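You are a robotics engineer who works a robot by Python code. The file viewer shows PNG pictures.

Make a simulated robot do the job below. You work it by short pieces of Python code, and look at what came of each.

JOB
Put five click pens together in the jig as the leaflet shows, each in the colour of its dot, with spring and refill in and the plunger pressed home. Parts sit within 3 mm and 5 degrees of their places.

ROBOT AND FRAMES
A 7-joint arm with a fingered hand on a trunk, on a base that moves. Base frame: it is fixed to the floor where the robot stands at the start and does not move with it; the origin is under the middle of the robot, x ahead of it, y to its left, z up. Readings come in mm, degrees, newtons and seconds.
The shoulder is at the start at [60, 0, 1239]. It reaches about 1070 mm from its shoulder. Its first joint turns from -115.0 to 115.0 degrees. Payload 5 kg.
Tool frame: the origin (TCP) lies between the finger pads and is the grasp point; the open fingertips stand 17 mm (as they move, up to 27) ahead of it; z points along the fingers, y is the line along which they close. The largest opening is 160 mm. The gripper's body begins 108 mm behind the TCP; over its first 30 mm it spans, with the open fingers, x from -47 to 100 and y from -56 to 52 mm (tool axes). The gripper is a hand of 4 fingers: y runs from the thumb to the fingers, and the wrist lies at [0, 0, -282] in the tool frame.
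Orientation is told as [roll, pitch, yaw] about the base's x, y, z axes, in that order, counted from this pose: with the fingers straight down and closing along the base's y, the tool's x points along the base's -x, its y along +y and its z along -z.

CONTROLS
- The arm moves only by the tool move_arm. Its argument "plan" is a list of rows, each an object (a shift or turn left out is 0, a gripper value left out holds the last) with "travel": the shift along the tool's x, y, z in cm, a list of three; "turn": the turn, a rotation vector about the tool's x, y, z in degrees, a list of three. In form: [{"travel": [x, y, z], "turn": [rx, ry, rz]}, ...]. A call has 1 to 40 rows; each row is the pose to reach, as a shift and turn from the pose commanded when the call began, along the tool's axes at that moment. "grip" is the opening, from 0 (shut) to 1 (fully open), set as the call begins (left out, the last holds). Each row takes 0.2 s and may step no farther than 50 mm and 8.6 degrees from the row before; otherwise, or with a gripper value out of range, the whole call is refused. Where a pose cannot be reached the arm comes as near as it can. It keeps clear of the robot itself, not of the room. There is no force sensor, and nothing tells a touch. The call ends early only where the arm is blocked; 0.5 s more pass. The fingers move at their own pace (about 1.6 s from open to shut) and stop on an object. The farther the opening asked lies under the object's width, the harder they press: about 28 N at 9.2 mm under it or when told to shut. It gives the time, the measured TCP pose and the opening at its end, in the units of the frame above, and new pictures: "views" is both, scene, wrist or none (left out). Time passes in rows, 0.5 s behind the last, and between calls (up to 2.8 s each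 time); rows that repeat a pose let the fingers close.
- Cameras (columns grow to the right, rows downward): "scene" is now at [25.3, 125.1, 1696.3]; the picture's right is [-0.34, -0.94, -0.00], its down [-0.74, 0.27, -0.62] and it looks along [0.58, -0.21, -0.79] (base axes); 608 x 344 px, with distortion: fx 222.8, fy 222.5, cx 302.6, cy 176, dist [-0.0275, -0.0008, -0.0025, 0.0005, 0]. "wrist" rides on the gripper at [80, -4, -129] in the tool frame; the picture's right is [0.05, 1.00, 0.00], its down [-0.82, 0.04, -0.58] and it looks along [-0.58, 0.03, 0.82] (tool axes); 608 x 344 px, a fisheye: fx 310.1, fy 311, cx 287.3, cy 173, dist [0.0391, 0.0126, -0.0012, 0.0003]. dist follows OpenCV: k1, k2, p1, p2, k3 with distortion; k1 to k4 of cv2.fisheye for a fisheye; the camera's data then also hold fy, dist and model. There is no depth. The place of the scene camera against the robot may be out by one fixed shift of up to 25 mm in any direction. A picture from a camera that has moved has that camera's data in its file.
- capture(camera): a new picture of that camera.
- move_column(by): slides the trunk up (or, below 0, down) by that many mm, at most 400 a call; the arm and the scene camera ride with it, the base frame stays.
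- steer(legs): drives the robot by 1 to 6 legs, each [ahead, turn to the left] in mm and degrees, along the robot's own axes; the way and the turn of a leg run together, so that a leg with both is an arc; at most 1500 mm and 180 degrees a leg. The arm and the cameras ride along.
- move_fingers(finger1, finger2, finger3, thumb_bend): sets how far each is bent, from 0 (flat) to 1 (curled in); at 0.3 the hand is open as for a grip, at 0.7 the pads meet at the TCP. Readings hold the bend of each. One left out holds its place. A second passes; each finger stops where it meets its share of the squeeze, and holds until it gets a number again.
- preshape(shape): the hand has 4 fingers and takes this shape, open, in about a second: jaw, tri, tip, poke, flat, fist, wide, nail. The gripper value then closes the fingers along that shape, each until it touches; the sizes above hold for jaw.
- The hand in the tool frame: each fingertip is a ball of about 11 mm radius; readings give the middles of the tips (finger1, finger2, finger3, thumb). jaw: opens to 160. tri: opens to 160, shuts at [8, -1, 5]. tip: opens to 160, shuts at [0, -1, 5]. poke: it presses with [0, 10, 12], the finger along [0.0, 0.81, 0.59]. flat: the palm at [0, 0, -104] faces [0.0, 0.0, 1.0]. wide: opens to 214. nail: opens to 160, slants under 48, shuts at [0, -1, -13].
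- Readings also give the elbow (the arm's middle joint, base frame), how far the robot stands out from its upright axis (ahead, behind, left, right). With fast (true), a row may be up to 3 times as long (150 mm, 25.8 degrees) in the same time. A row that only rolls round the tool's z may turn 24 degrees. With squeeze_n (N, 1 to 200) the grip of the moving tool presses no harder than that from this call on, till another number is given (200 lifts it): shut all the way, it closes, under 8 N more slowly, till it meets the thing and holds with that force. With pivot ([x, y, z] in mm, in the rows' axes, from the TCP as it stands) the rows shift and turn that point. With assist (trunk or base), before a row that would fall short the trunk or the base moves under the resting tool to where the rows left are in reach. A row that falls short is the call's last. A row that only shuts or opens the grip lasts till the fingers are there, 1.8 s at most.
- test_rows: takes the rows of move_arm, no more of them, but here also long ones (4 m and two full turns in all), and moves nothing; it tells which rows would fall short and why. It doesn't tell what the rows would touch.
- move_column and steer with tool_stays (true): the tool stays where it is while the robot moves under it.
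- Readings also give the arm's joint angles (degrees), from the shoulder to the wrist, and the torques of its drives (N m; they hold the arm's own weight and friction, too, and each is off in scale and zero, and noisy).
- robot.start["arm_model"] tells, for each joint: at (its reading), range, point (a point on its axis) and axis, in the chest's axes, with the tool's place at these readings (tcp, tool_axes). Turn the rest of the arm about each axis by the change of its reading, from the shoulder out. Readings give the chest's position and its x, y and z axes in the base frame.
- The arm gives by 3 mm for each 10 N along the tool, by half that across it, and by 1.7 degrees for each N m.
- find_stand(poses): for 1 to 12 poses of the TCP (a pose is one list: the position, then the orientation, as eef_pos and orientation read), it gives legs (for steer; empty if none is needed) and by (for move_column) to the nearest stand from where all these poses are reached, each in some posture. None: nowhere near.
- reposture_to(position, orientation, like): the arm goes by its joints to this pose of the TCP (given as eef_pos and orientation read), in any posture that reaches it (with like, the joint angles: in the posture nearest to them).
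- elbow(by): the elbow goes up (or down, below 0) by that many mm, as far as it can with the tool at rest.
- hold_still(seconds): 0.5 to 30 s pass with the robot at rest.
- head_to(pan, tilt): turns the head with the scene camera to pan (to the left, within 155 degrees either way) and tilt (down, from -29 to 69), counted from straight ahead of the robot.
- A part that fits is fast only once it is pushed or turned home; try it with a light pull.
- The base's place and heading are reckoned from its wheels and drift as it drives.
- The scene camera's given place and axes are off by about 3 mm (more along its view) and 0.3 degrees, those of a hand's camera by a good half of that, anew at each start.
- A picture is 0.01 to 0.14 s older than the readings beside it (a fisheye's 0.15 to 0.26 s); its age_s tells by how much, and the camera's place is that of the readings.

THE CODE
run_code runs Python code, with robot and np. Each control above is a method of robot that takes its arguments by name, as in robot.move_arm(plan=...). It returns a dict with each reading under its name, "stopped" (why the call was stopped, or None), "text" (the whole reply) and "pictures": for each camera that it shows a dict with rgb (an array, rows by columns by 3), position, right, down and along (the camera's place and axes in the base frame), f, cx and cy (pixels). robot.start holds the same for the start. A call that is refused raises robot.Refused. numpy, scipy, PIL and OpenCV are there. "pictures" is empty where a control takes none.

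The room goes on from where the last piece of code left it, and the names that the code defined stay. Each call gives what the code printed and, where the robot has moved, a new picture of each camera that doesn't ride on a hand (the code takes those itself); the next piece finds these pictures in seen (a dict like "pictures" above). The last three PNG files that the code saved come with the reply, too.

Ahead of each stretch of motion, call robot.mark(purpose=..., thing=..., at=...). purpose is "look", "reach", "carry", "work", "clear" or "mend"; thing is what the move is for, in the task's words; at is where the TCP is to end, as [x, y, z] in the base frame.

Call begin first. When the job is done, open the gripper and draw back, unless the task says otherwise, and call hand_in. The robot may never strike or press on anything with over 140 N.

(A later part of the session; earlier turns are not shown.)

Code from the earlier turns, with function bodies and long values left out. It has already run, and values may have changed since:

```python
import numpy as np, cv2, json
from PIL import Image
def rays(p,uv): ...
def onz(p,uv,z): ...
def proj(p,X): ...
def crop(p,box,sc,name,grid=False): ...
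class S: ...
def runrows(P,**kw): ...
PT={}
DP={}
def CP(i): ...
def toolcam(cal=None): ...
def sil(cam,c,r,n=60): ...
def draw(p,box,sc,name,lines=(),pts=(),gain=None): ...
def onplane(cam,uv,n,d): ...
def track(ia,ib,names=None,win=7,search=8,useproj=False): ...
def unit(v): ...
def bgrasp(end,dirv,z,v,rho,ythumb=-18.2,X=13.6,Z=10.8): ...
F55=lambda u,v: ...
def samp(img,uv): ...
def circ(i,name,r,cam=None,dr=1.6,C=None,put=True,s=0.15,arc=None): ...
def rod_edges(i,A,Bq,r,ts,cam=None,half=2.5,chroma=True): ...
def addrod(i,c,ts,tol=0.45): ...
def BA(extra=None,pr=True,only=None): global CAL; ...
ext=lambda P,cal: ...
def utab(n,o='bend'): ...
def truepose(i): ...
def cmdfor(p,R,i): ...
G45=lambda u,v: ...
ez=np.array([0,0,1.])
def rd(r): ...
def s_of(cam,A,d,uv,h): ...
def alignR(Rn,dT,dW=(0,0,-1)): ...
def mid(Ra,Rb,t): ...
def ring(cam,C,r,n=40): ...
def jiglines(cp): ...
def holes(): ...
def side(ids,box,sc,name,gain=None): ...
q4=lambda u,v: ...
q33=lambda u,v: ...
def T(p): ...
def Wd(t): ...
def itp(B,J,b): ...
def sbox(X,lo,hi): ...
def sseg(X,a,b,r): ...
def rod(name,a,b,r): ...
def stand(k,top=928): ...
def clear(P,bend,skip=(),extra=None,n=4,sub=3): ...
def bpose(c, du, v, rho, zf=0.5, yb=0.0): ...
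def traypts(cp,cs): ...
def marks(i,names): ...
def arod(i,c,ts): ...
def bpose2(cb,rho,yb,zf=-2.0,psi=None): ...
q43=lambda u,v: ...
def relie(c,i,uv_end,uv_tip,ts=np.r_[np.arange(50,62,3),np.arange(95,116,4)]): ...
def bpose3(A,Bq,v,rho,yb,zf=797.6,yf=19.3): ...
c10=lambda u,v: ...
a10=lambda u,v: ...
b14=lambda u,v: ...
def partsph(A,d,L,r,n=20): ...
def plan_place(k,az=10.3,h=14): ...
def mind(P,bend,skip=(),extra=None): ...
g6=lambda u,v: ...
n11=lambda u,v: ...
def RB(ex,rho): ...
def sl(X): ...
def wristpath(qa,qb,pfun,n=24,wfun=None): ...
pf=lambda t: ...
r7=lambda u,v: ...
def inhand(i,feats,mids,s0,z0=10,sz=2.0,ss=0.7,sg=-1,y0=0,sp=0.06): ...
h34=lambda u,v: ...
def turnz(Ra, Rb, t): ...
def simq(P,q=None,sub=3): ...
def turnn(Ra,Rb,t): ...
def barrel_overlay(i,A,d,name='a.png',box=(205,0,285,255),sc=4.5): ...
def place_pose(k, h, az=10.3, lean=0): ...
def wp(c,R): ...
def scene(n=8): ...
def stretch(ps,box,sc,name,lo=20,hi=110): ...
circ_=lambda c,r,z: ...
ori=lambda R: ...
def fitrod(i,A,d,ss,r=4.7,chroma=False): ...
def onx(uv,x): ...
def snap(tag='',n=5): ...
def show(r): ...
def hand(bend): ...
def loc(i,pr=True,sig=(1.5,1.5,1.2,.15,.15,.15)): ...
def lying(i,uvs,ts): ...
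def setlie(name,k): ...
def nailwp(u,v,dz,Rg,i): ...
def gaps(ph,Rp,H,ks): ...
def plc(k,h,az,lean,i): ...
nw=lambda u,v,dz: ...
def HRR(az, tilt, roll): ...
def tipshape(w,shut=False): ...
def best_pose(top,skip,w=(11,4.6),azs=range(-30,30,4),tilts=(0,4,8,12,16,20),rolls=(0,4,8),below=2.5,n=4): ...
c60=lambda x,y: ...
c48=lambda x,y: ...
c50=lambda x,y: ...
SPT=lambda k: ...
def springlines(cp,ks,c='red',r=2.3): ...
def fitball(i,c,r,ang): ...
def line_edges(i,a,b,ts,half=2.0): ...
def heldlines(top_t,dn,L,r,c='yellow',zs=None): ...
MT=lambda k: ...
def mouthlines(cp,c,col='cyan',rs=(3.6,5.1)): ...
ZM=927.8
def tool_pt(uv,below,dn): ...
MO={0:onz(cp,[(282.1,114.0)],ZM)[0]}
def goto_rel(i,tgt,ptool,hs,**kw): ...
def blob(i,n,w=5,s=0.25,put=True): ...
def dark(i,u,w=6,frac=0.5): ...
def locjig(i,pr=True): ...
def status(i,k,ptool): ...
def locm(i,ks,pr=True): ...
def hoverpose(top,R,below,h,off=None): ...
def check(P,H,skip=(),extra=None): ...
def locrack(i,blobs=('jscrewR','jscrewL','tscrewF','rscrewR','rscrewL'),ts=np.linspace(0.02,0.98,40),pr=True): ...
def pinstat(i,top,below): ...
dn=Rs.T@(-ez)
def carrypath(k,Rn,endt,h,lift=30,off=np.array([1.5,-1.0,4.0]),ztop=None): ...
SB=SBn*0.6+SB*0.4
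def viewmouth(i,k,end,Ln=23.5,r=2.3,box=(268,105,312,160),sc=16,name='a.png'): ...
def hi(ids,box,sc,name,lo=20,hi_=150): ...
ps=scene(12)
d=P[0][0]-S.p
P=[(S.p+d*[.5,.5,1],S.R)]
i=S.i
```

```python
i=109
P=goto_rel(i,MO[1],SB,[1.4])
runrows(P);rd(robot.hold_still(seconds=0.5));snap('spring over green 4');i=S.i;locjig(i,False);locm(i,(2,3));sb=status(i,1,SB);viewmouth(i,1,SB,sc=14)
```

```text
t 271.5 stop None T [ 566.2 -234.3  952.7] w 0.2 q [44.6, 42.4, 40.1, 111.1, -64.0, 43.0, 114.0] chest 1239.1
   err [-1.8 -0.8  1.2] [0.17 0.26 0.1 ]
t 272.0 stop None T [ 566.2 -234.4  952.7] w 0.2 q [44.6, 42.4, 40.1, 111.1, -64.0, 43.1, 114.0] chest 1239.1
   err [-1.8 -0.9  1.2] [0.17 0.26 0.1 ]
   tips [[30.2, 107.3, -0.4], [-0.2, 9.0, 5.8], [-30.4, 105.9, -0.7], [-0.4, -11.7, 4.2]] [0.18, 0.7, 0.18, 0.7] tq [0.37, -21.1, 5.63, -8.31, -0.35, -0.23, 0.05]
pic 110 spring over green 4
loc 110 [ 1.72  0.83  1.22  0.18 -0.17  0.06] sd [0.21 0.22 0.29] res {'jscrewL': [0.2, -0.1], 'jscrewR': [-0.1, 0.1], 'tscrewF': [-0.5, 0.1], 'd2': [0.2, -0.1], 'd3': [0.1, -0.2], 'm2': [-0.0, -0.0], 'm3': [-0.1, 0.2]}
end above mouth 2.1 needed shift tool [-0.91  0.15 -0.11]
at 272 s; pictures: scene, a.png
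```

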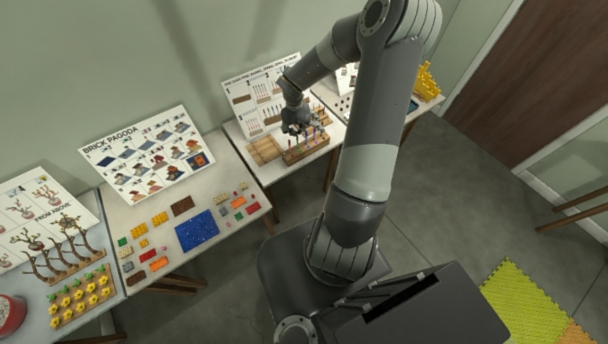

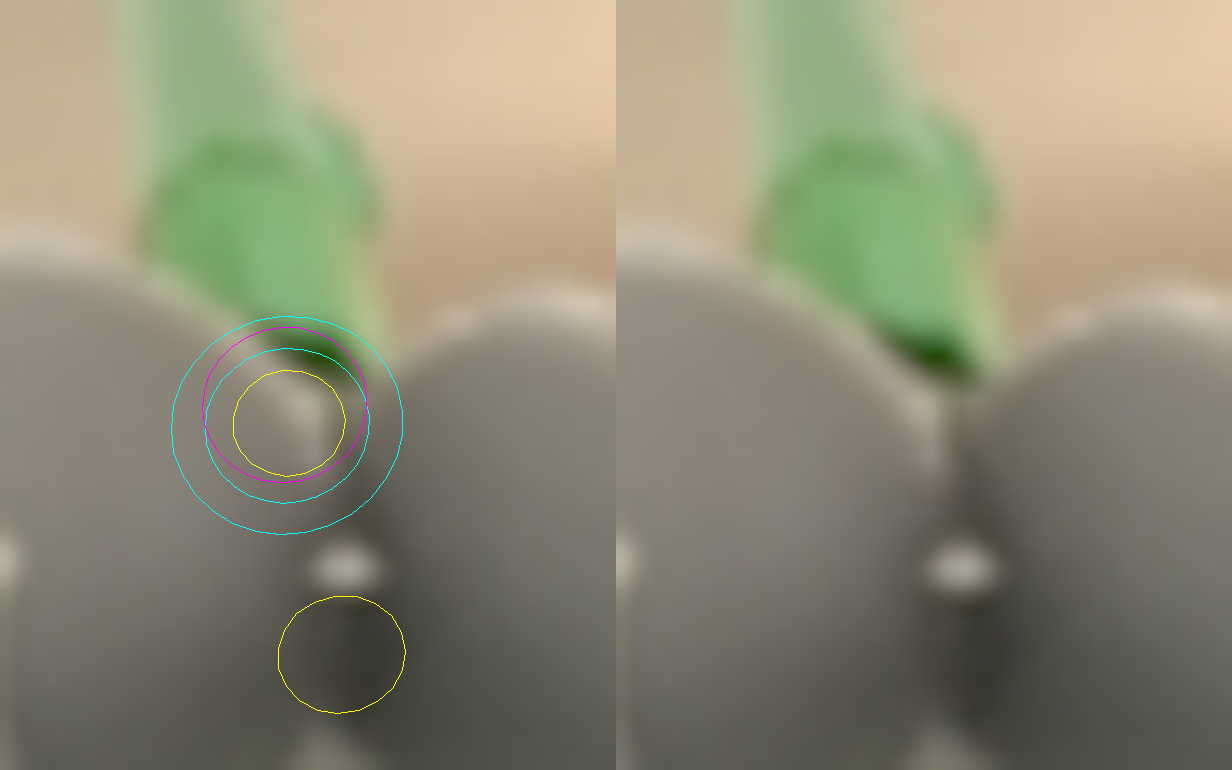

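```python
i=110
P=goto_rel(i,MO[1]+S.R[:,0]*[1,1,0]*0.25,SB,[1.0,-1,-4.0])
runrows(P);rd(robot.hold_still(seconds=0.5));snap('spring in green');i=S.i;locjig(i,False);locm(i,(2,3));sb=status(i,1,SB);viewmouth(i,1,SB,sc=14)
```

```text
t 272.9 stop None T [ 565.8 -237.1  947.6] w 0.2 q [45.0, 43.3, 40.4, 111.1, -65.4, 43.1, 115.0] chest 1239.0
   err [-1.1 -3.5  2.2] [0.27 0.35 0.12]
t 273.4 stop None T [ 566.1 -236.6  947.4] w 0.2 q [44.9, 43.3, 40.4, 111.1, -65.4, 43.0, 115.0] chest 1239.0
   err [-0.9 -3.   2. ] [0.17 0.26 0.1 ]
   tips [[30.2, 107.3, -0.4], [-0.2, 9.0, 5.8], [-30.4, 105.9, -0.7], [-0.4, -11.7, 4.2]] [0.18, 0.7, 0.18, 0.7] tq [1.25, -21.29, 6.87, -7.22, -0.12, -0.22, 0.1]
pic 111 spring in green
loc 111 [ 0.85 -0.34  1.23  0.07 -0.07  0.12] sd [0.2  0.2  0.28] res {'jscrewL': [0.1, -0.2], 'jscrewR': [0.0, 0.1], 'tscrewF': [-0.4, 0.4], 'd2': [0.1, -0.2], 'd3': [0.2, -0.1], 'm2': [0.0, -0.2], 'm3': [-0.3, 0.5]}
end above mouth -3.5 needed shift tool [-0.74 -0.48 -0.14]
at 273 s; pictures: scene, a.png
```

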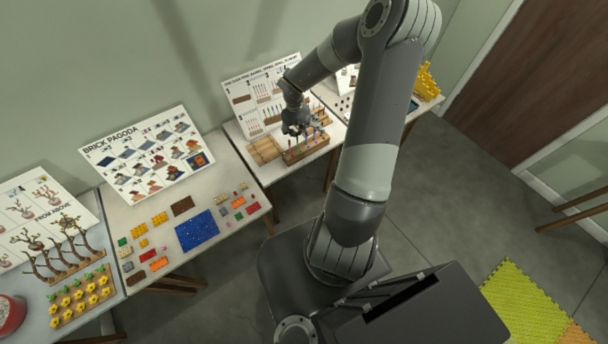

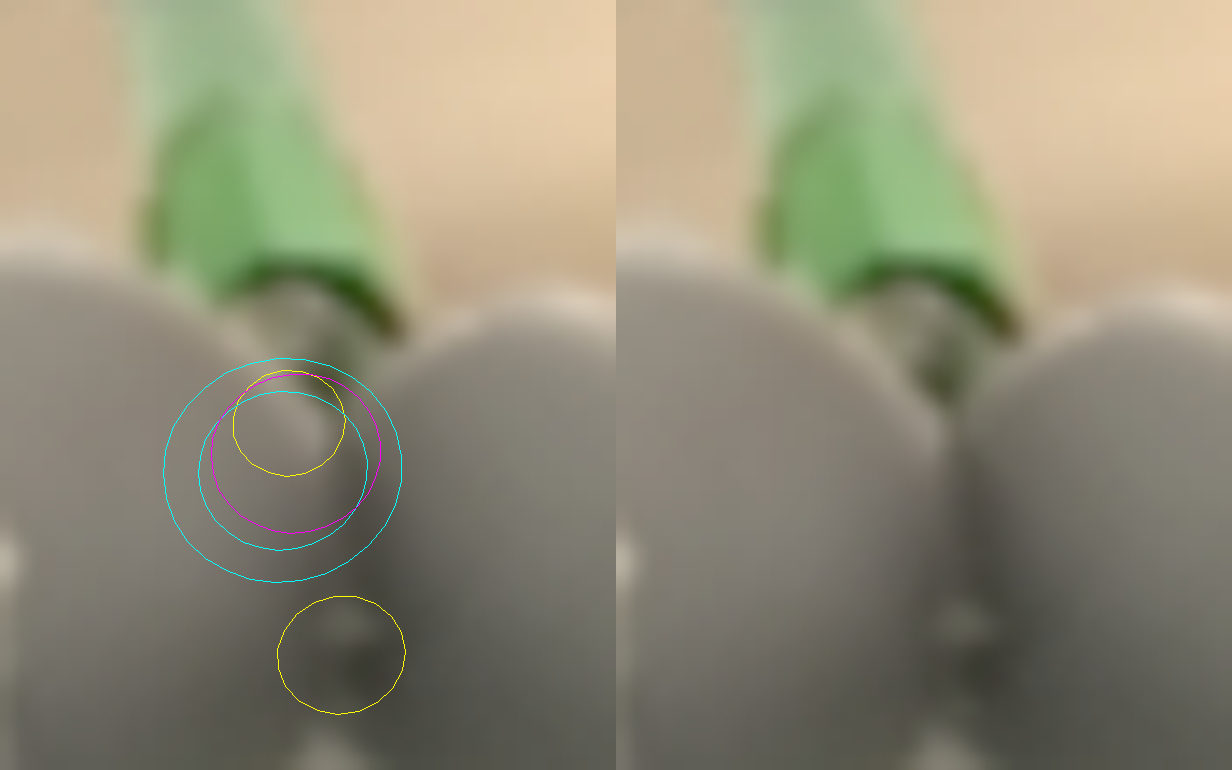

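```python
i=111
m=onz(CP(i),[(289.3,129.9)],ZM)[0];print('mouth off',T(m)-T(PT['H1'])*[1,1,0]);MO[1]=m
pt,Rt=truepose(i);pinp=pt+Rt@(SB-dn*20);d=(m-pinp)*[1,1,0];print('shift tool',Rt.T@d)
d=d+S.R[:,0]*[1,1,0]*0.3
robot.mark(purpose='carry',thing='spring into the green barrel',at=(S.p+d-ez*5).tolist())
runrows([(S.p+d*.5-ez*0.8,S.R),(S.p+d-ez*2.0,S.R)]);rd(robot.hold_still(seconds=0.5));snap('spring in green 2');i=S.i;locjig(i,False);locm(i,(2,3));sb=status(i,1,SB);viewmouth(i,1,SB,sc=14)
```

```text
mouth off [  3.03  -0.99 927.8 ]
shift tool [4.08 0.01 0.56]
t 274.1 stop None T [ 569.3 -234.7  944.7] w 0.2 q [44.5, 43.7, 40.2, 110.5, -65.4, 43.2, 114.9] chest 1239.0
   err [-2.4 -0.1  1.3] [0.18 0.36 0.1 ]
t 274.6 stop None T [ 569.3 -234.5  944.6] w 0.2 q [44.5, 43.7, 40.1, 110.5, -65.4, 43.2, 114.9] chest 1239.0
   err [-2.4  0.1  1.2] [0.18 0.36 0.1 ]
   tips [[30.1, 104.7, -1.1], [0.3, 7.2, 4.7], [-30.4, 105.9, -0.7], [0.5, -10.3, 3.0]] [0.19, 0.71, 0.18, 0.7] tq [0.44, -21.26, 6.08, -6.88, -0.29, -0.45, 0.14]
pic 112 spring in green 2
loc 112 [ 1.74 -0.37  1.82  0.14 -0.14  0.12] sd [0.19 0.2  0.26] res {'jscrewL': [0.0, 0.1], 'jscrewR': [-0.1, 0.0], 'tscrewF': [-0.3, 0.0], 'd2': [0.1, -0.1], 'd3': [0.2, -0.1], 'm2': [0.1, -0.1], 'm3': [-0.2, 0.3]}
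end above mouth -5.1 needed shift tool [1.16 0.66 0.21]
at 275 s; pictures: scene, a.png
```

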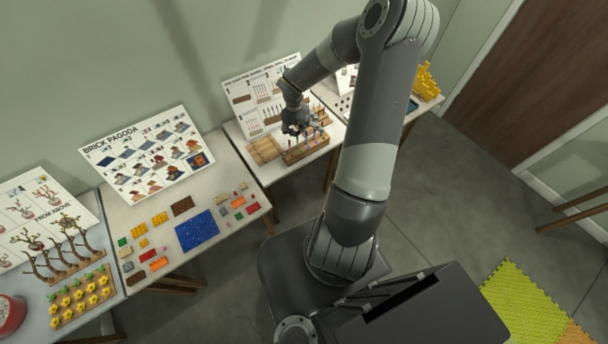

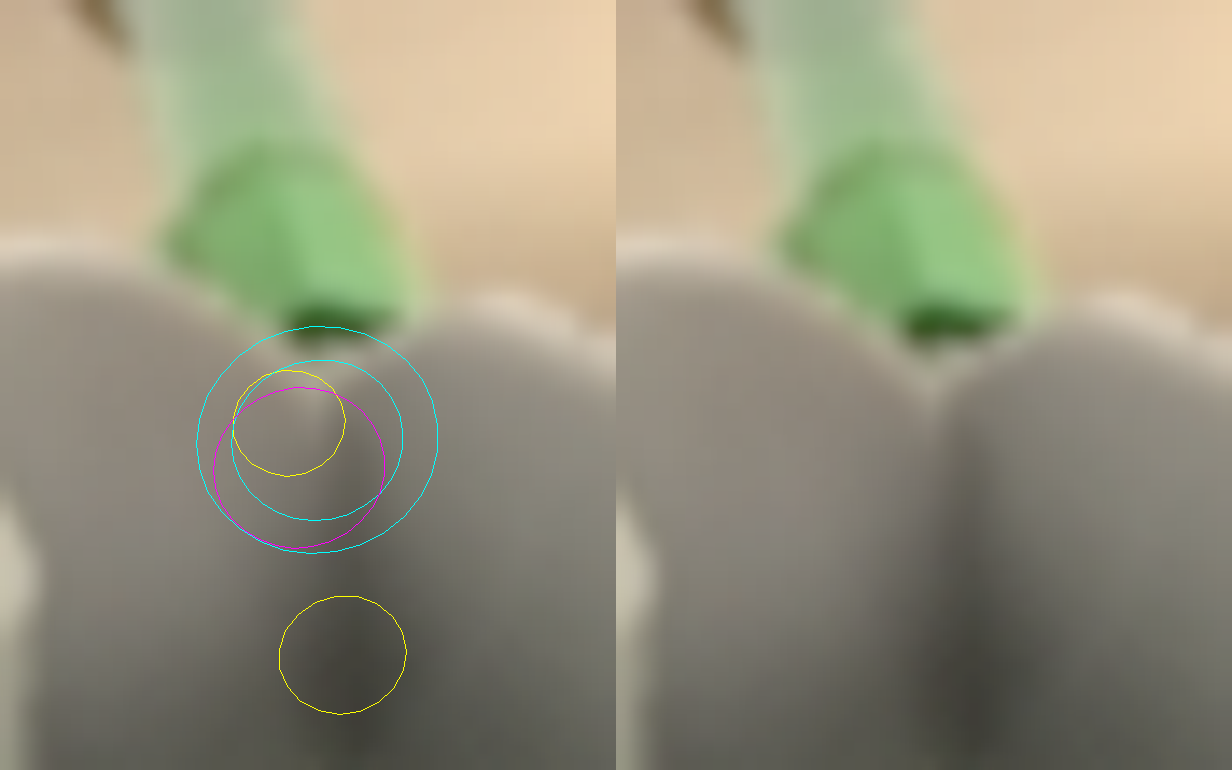

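```python
snap('green check',n=16);DP[S.i]=DP[112].copy()
crop(S.pics[S.i],(0,0,608,344),2,'a.png')
side([110,111,113],(262,72,306,170),9,'b.png',gain=0.8)
```

```text
pic 113 green check
at 275 s; pictures: a.png, b.png
```

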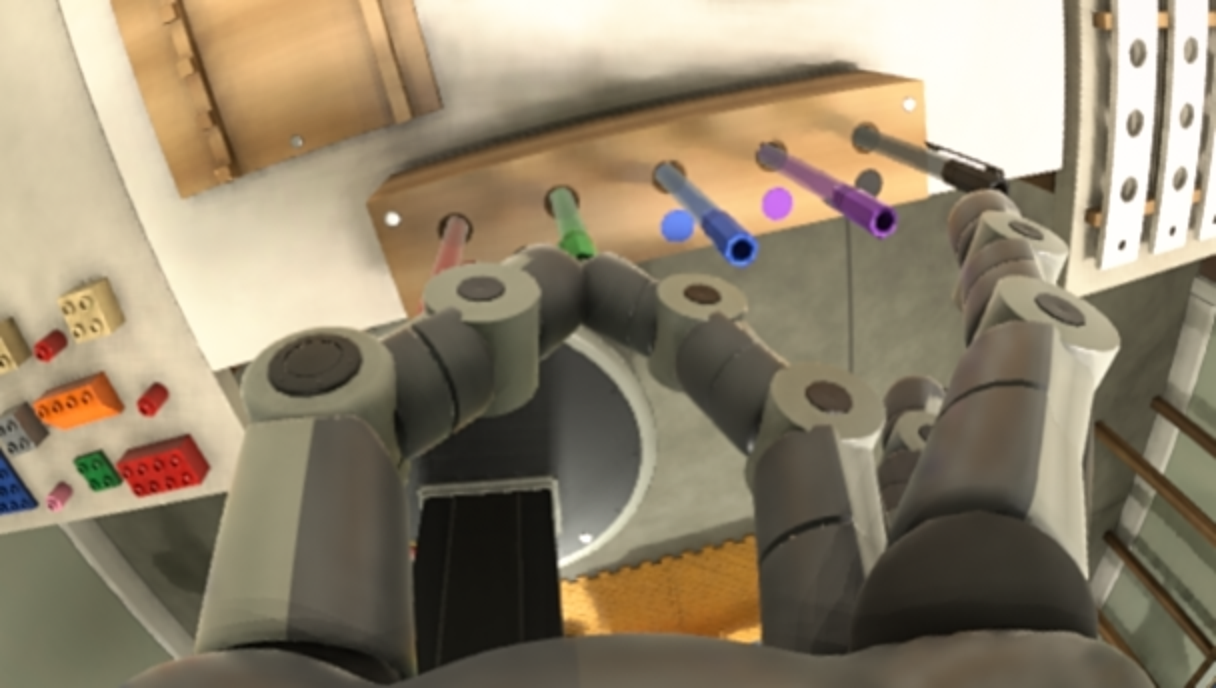

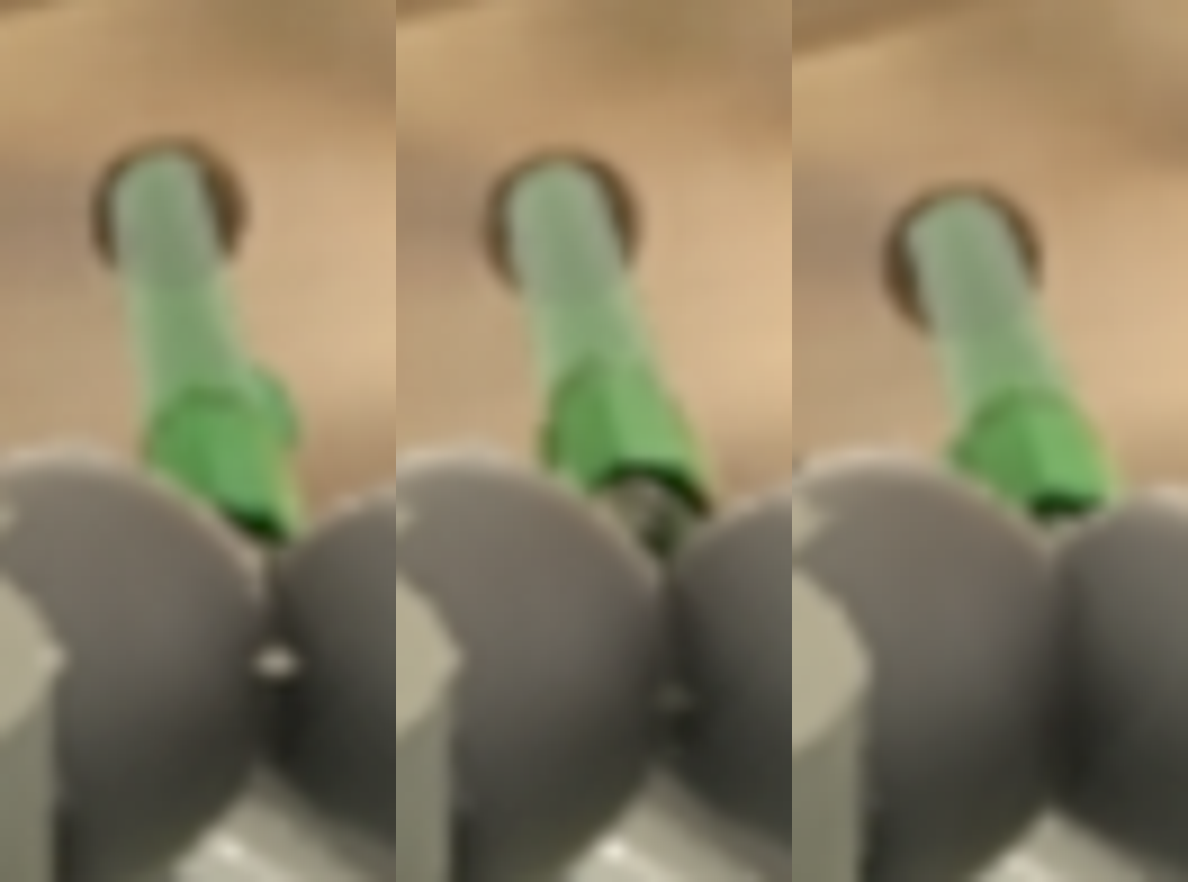

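```python
d=S.R@np.array([1.4,0.6,0])*[1,1,0]
runrows([(S.p+d*.7-ez*1.8,S.R),(S.p+d-ez*3.8,S.R)]);snap('spring in green 3');i=S.i;locjig(i,False);locm(i,(2,3));sb=status(i,1,SB)
robot.mark(purpose='clear',thing='spring in the green barrel',at=S.p.tolist())
r=runrows([(S.p,S.R)],grip=11/160,squeeze_n=30);rd(robot.hold_still(seconds=0.5));snap('green spring released',n=10);i=S.i;locjig(i,False);locm(i,(2,3))
side([113,114,115],(262,72,312,170),8,'b.png',gain=0.8)
crop(S.pics[S.i],(0,0,608,344),2,'a.png')
```

```text
t 275.8 stop None T [ 570.  -234.9  944.5] w 0.2 q [44.2, 43.9, 39.9, 110.2, -65.5, 43.3, 115.0] chest 1239.2
   err [-3.1  0.6  4.9] [0.07 0.27 0.09]
pic 114 spring in green 3
loc 114 [ 2.13 -0.87  1.83  0.03 -0.18 -0.04] sd [0.2  0.2  0.26] res {'jscrewL': [-0.0, -0.0], 'jscrewR': [-0.0, 0.1], 'tscrewF': [-0.3, 0.1], 'd2': [0.2, -0.2], 'd3': [0.3, -0.1], 'm2': [0.0, -0.1], 'm3': [-0.2, 0.3]}
end above mouth -5.8 needed shift tool [ 0.52 -0.04  0.07]
t 276.9 stop None T [ 571.6 -236.6  940.5] w 9.8 q [44.0, 44.3, 39.7, 110.1, -65.8, 42.9, 115.3] chest 1237.9
   err [-1.2 -0.8  0.9] [0.15 0.06 0.  ]
t 277.5 stop None T [ 571.4 -236.6  940.6] w 9.8 q [44.0, 44.3, 39.7, 110.2, -65.8, 42.9, 115.3] chest 1238.0
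   err [-1.4 -0.8  1. ] [ 0.05  0.07 -0.01]
   tips [[30.0, 122.3, -13.6], [0.2, 15.6, 7.0], [-30.3, 122.2, -12.3], [-0.6, -18.3, 4.4]] [0.03, 0.67, 0.03, 0.68] tq [0.12, -21.9, 5.73, -7.27, -0.36, -0.2, 0.1]
pic 115 green spring released
loc 115 [ 1.39  0.26  1.89  0.14 -0.05 -0.03] sd [0.18 0.2  0.25] res {'jscrewL': [-0.1, -0.1], 'jscrewR': [-0.1, 0.2], 'tscrewF': [-0.2, 0.1], 'd2': [0.1, -0.1], 'd3': [0.2, -0.1], 'm2': [0.1, -0.0], 'm3': [-0.2, 0.1]}
at 278 s; pictures: scene, b.png, a.png
```

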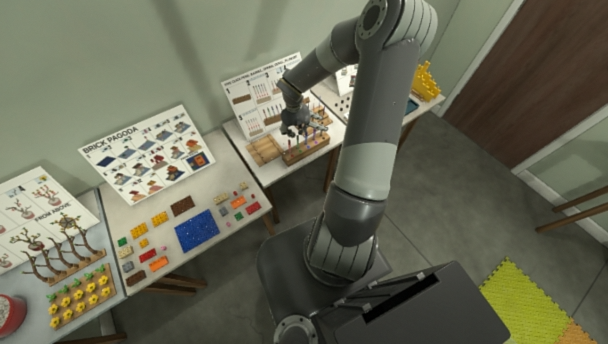

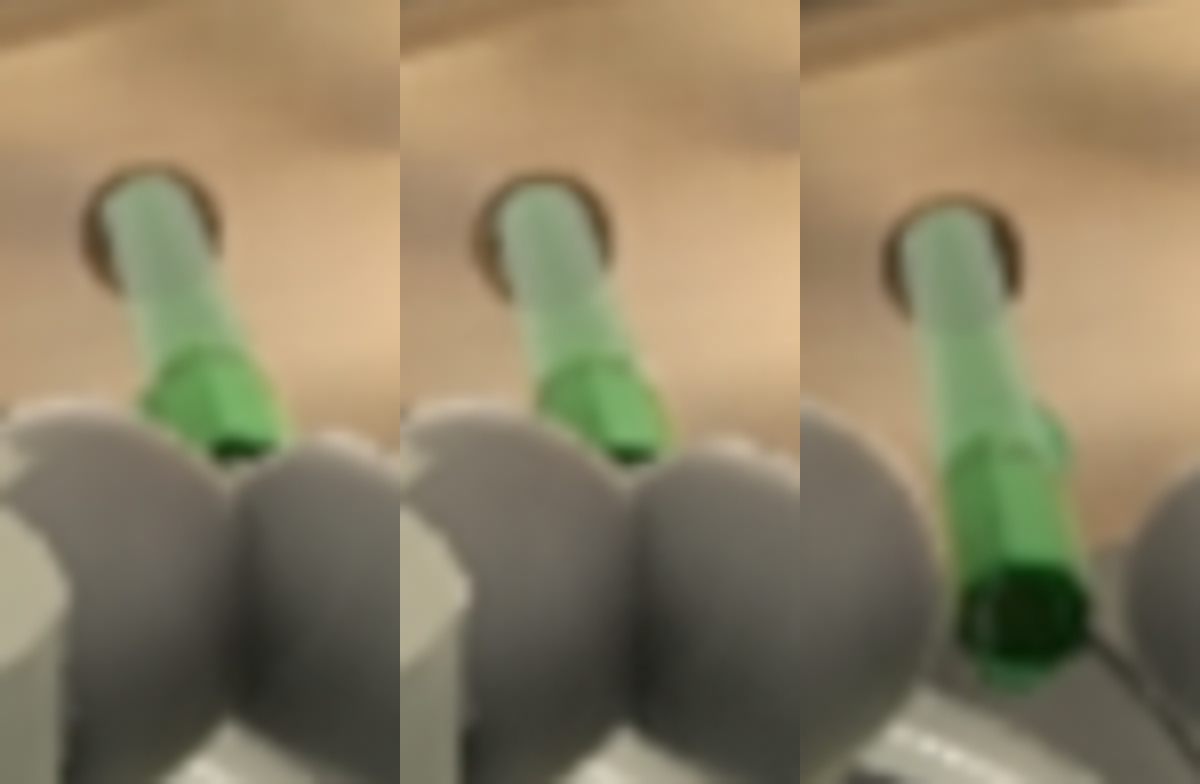

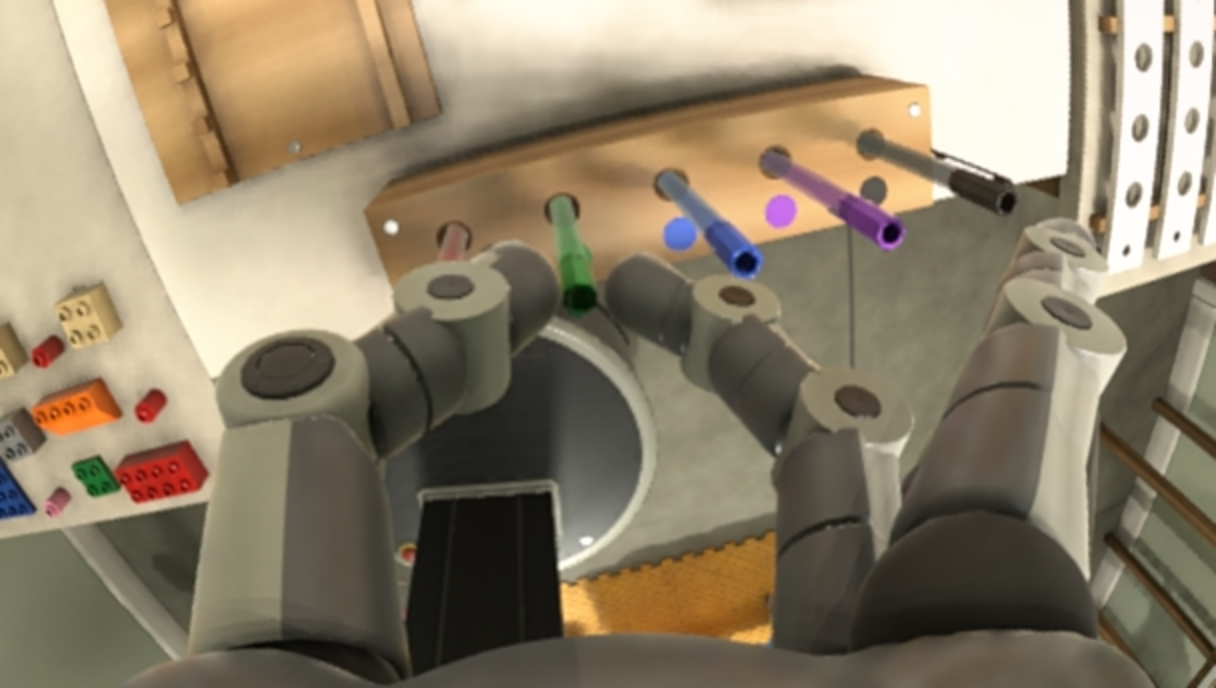

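```python
snap('green check 2',n=24);DP[S.i]=DP[115].copy();i=S.i
def holes(ids,ks,name,w=13,sc=9):
    o=Image.new('RGB',(2*w*sc*len(ks),2*w*sc*len(ids)))
    for a,j in enumerate(ids):
        for b,k in enumerate(ks):
            u=proj(CP(j),PT['h%d'%k])[0].round().astype(int);im=Image.fromarray(S.pics[j]['rgb']).crop((u[0]-w,u[1]-w,u[0]+w,u[1]+w)).resize((2*w*sc,)*2,Image.BICUBIC);o.paste(im,(b*2*w*sc,a*2*w*sc))
    o.save(name)
holes([99,102,110,i],range(5),'a.png')
crop(S.pics[i],(170,20,560,180),3.1,'b.png')
crop(S.pics[i],(190,150,400,330),5,'c.png')
u=dark(i,(289.5,148),w=6.5)[0];print(u,T(onz(CP(i),[u],ZM)[0])-T(PT['H1'])*[1,1,0])
```

```text
pic 116 green check 2
[291.9  150.98] [ -1.91  -0.53 927.8 ]
at 278 s; pictures: a.png, b.png, c.png
```

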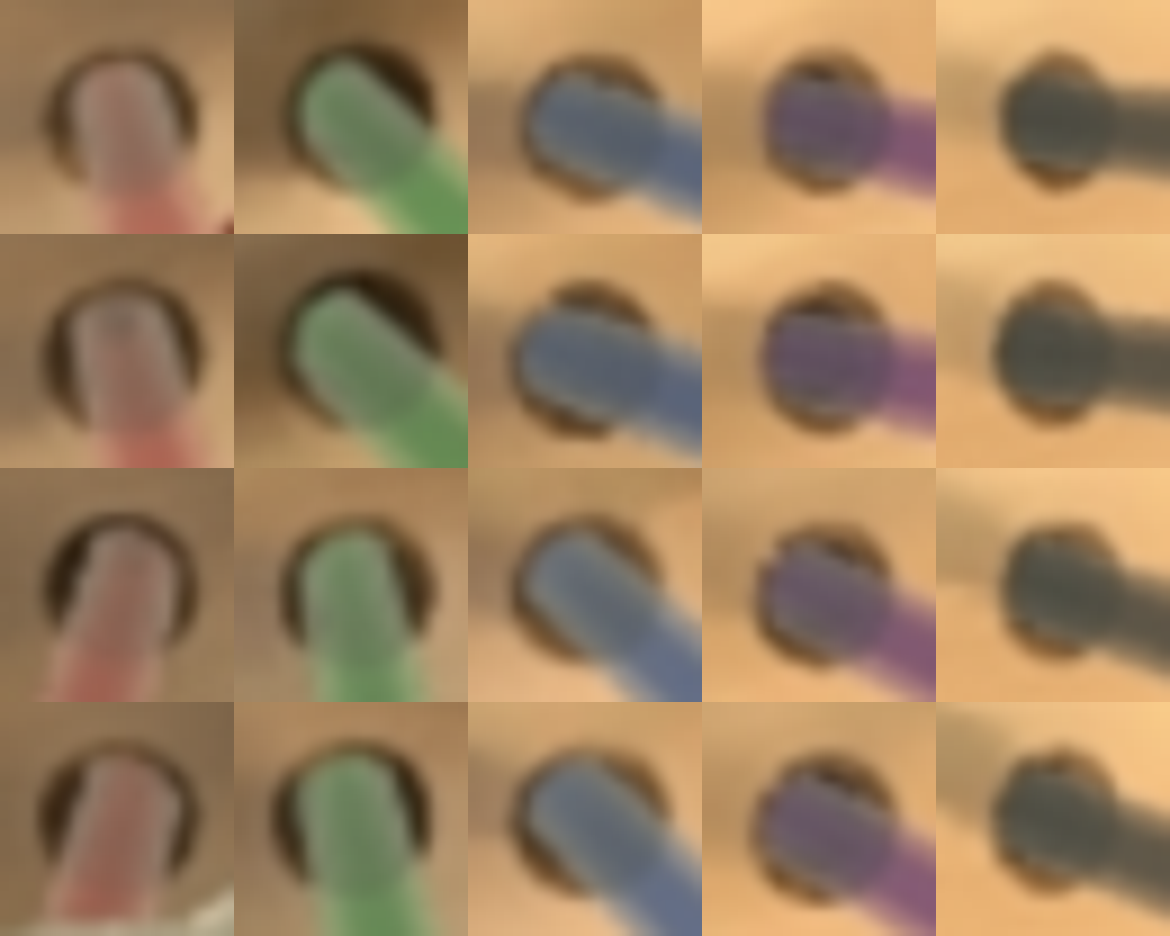

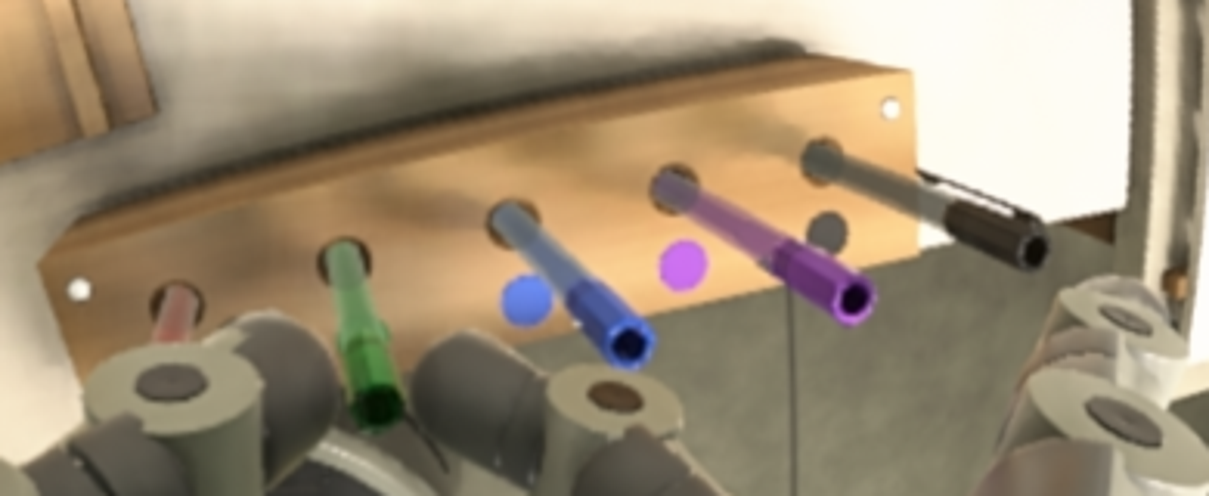

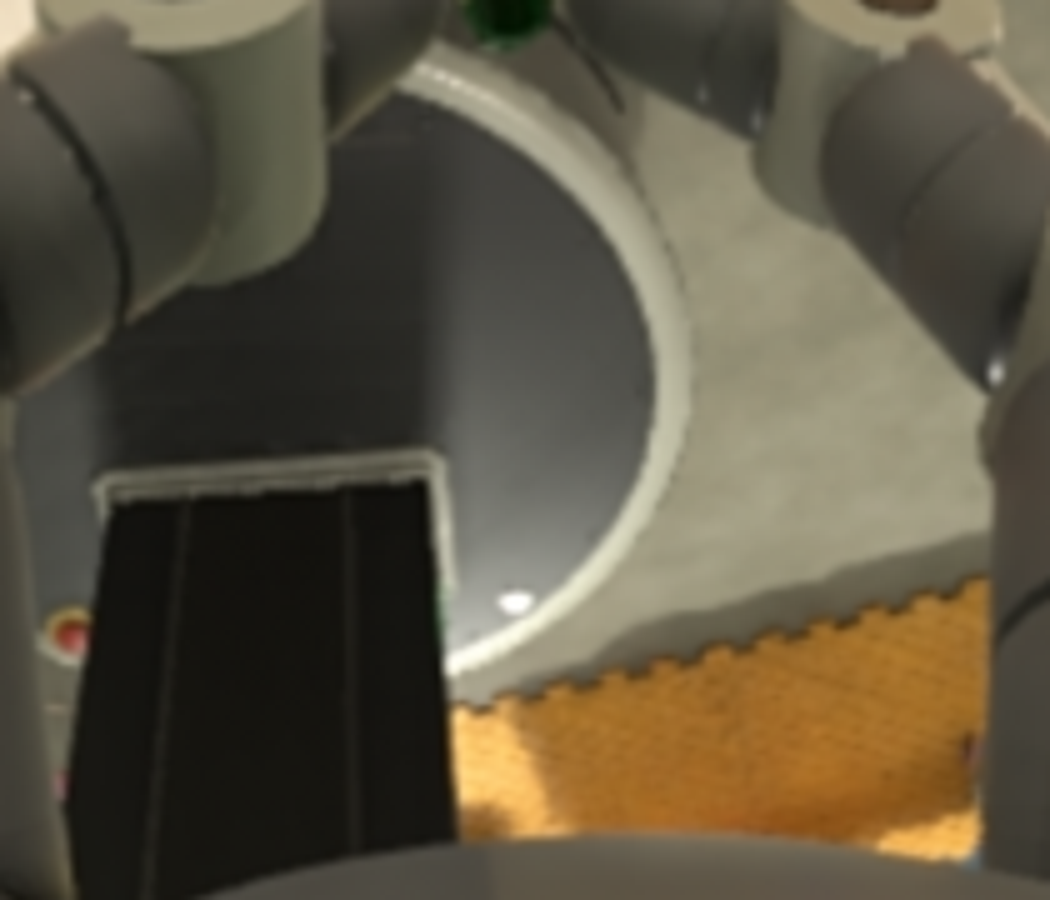

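```python
for j in (99,102,106,110,116):
    o=CP(j)['position'];out=[]
    for k in range(5):
        h=PT['h%d'%k];d=o-h;ang=np.hypot(d[0],d[1])/d[2];out.append((round(np.degrees(np.arctan(ang)),1),round(837-7.45/ang,1)))
    print(j,out)
j=102;u=(262+(825-602)/14-.5,85+185/14-.5);r=rays(CP(j),[u])[0];o=CP(j)['position']
for z in (805,810,815,820,825): print(z,T(o+r*(z-o[2])/r[2])-T(PT['H0'])*[1,1,0])
holes([106,107,108,109,111,113,116],[0,1],'a.png',w=11,sc=7)
im=Image.open('a.png').transpose(Image.TRANSPOSE);im.save('a.png')
```

```text
99 [(np.float64(14.9), np.float64(809.0)), (np.float64(15.8), np.float64(810.7)), (np.float64(21.3), np.float64(817.9)), (np.float64(28.1), np.float64(823.1)), (np.float64(34.8), np.float64(826.3))]
102 [(np.float64(15.0), np.float64(809.3)), (np.float64(16.1), np.float64(811.1)), (np.float64(22.0), np.float64(818.6)), (np.float64(29.2), np.float64(823.7)), (np.float64(36.1), np.float64(826.8))]
106 [(np.float64(15.8), np.float64(810.7)), (np.float64(12.6), np.float64(803.8)), (np.float64(16.2), np.float64(811.4)), (np.float64(23.1), np.float64(819.6)), (np.float64(30.4), np.float64(824.3))]
110 [(np.float64(16.9), np.float64(812.4)), (np.float64(13.7), np.float64(806.5)), (np.float64(16.8), np.float64(812.3)), (np.float64(23.3), np.float64(819.7)), (np.float64(30.4), np.float64(824.3))]
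116 [(np.float64(18.6), np.float64(814.9)), (np.float64(15.4), np.float64(810.0)), (np.float64(18.2), np.float64(814.4)), (np.float64(24.6), np.float64(820.7)), (np.float64(31.7), np.float64(824.9))]
805 [ -4.21   0.57 805.  ]
810 [ -2.98   0.27 810.  ]
815 [ -1.76  -0.02 815.  ]
820 [ -0.53  -0.32 820.  ]
825 [  0.7   -0.62 825.  ]
at 278 s; pictures: a.png
```

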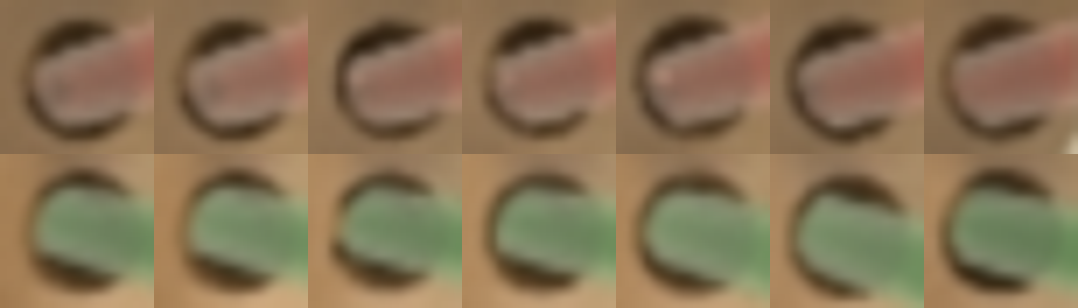

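```python
def holes2(pairs,name,w=10,sc=14):
    o=Image.new('RGB',(2*w*sc*min(4,len(pairs)),2*w*sc*((len(pairs)+3)//4)))
    for b,(j,k) in enumerate(pairs):
        u=proj(CP(j),PT['h%d'%k])[0].round().astype(int);a=S.pics[j]['rgb'][u[1]-w:u[1]+w,u[0]-w:u[0]+w].astype(float)
        c=a[w-5:w+3,w-2:w+2].reshape(-1,3).mean(0);a=np.clip((a-c)*4+128,0,255).astype(np.uint8)
        o.paste(Image.fromarray(a).resize((2*w*sc,)*2,Image.BICUBIC),(b%4*2*w*sc,b//4*2*w*sc))
    o.save(name)
holes2([(99,0),(101,0),(102,0),(107,0),(107,1),(110,1),(113,1),(116,1)],'a.png')
side([107,116],(272,92,308,165),13,'b.png',gain=0.6)
```

```text
at 278 s; pictures: a.png, b.png
```

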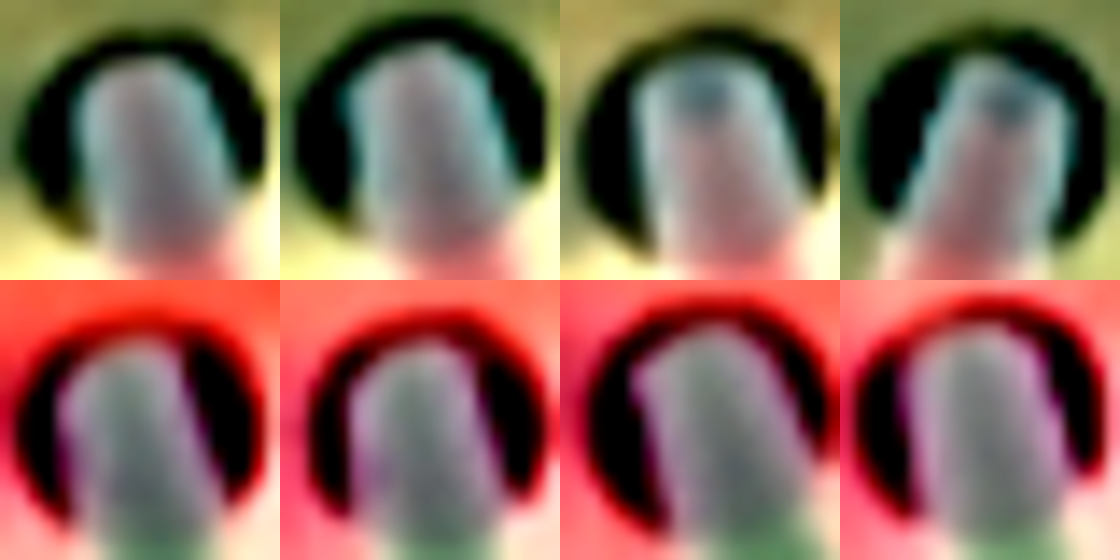

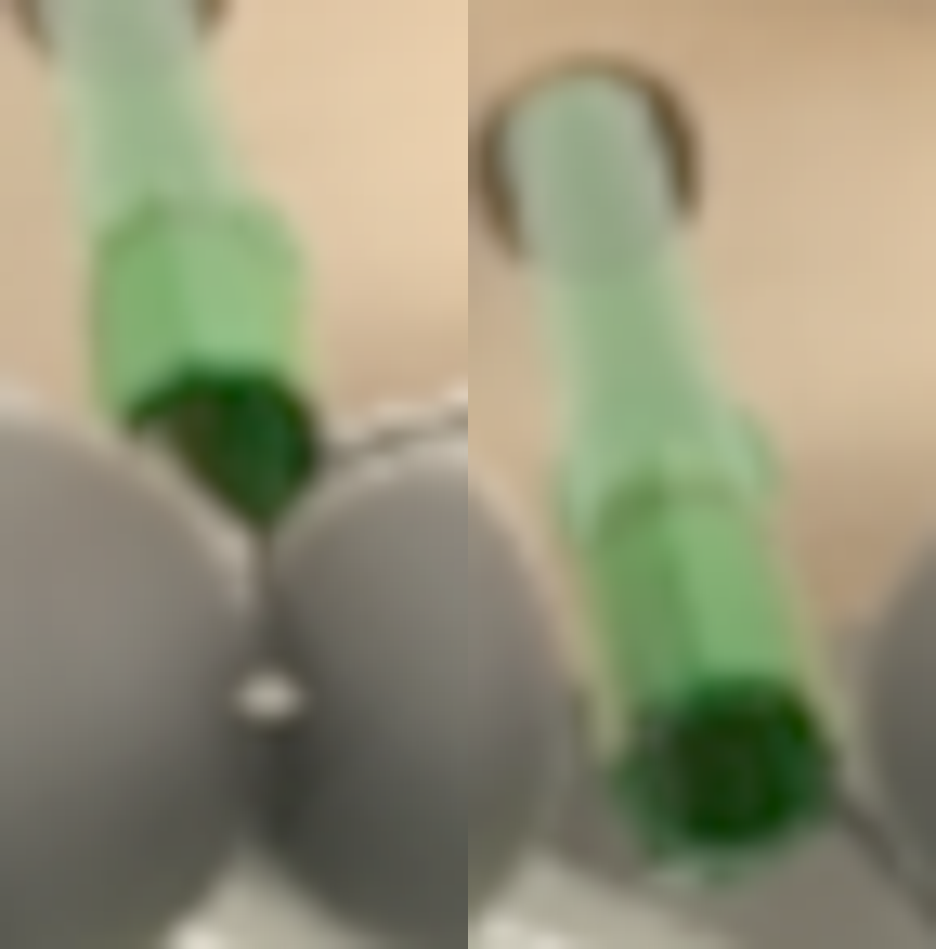

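```python
ps_old=ps;ps=scene(30)
a=ps_old['avg'].astype(np.float32);b=ps['avg'].astype(np.float32)
d=np.abs(b*a.mean()/b.mean()-a).max(2)
crop(np.clip(d*12,0,255).astype(np.uint8),(0,0,608,344),2,'a.png')
crop(b.astype(np.uint8),(230,110,380,260),7,'b.png')
print(ps_old['position'],ps['position'])
```

```text
[  20.5  121.3 1684.6] [  20.6  121.3 1684.5]
at 278 s; pictures: a.png, b.png
```

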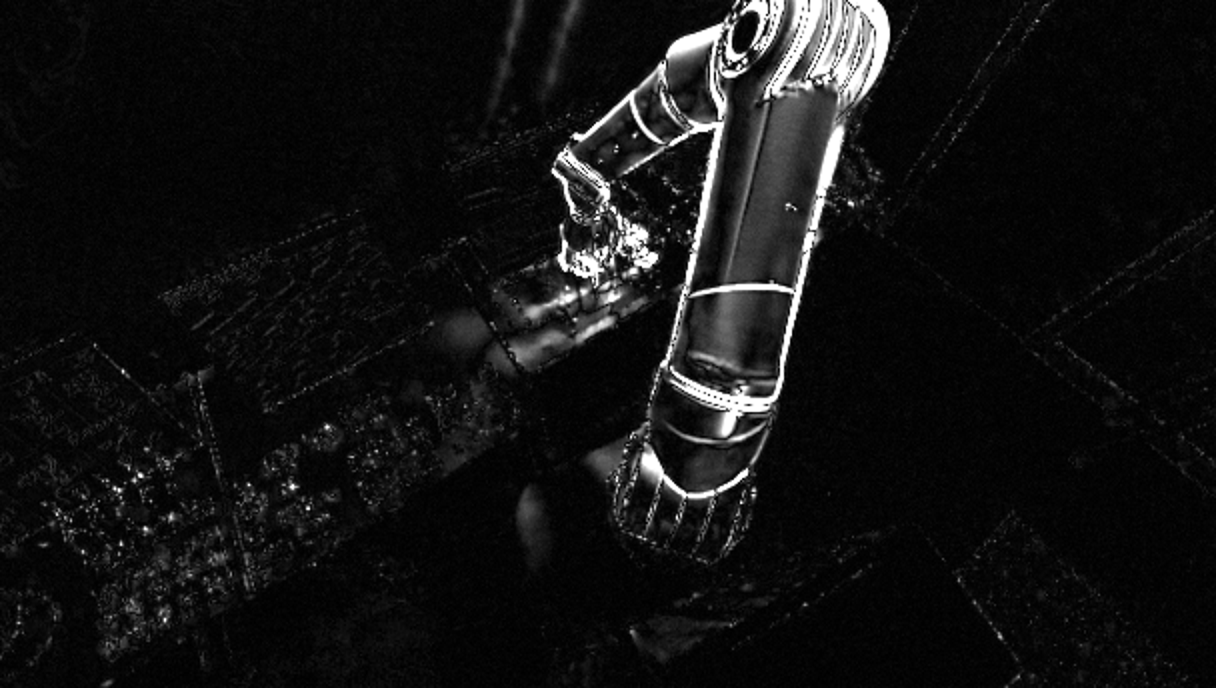

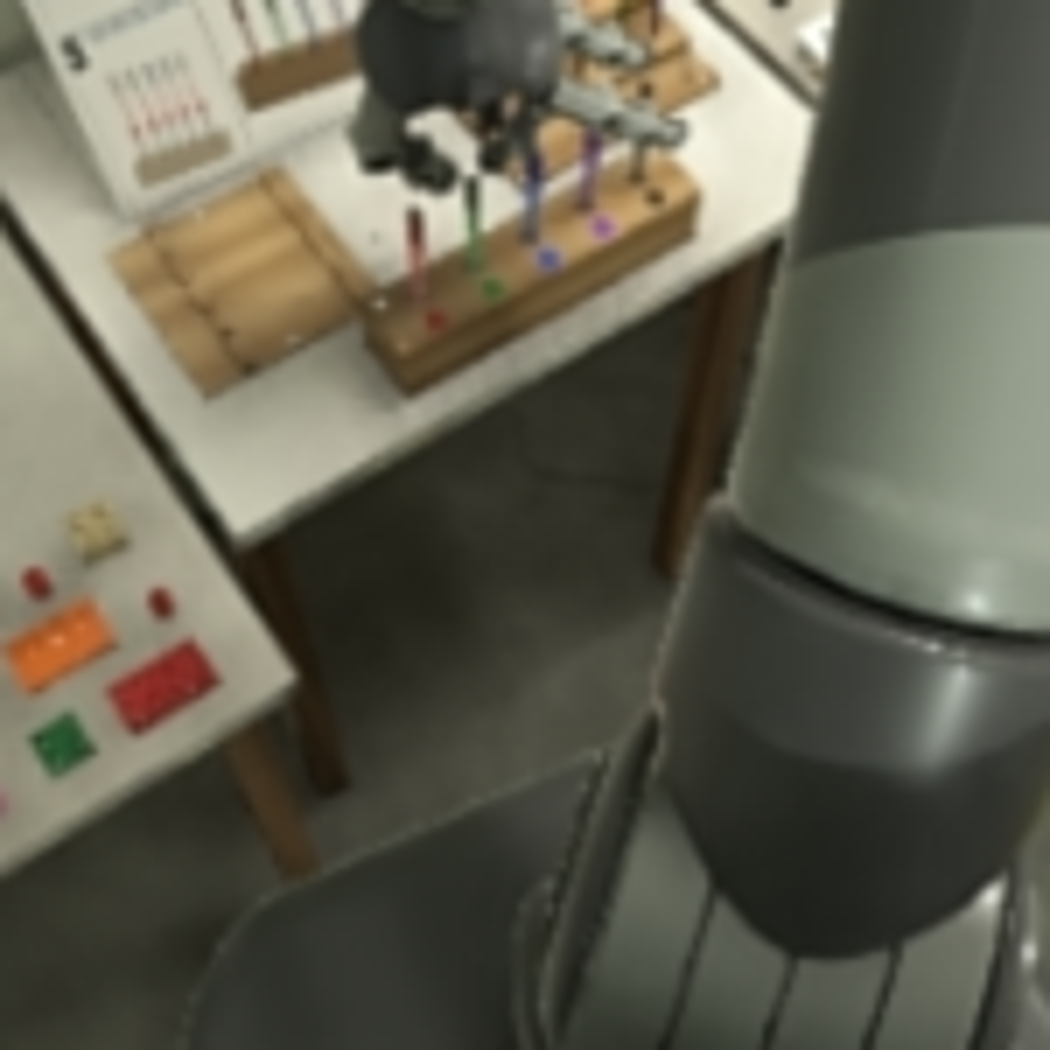

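```python
o=Image.new('RGB',(1200,600))
o.paste(crop(ps_old['avg'].astype(np.uint8),(268,128,298,158),20,'a.png'),(0,0));o.paste(crop(ps['avg'].astype(np.uint8),(268,128,298,158),20,'a.png'),(600,0));o.save('a.png')
print([k for k in ps.keys()])
X=onz(ps,[(283.4,143.5)],783.8)[0];print(T(X))
for n in ('jscrewL','tscrewF','d0','d1'): print(n,proj(ps,PT[n]))
print(proj(CP(116),X),proj(CP(112),X))
o=Image.new('RGB',(1200,720))
for a,j in enumerate((111,113,116)): o.paste(crop(S.pics[j],(180,0,380,40),6,'b.png'),(0,240*a))
o.save('b.png')
```

```text
['position', 'right', 'down', 'along', 'f', 'cx', 'cy', 'fy', 'dist', 'model', 'age_s', 'rgb', 'avg']
[ 682.19 -214.88  783.8 ]
jscrewL [[285.57 155.21]]
tscrewF [[273.28 160.6 ]]
d0 [[293.9  157.73]]
d1 [[302.07 153.07]]
[[224.82 -19.51]] [[225.03 -21.09]]
at 278 s; pictures: a.png, b.png
```

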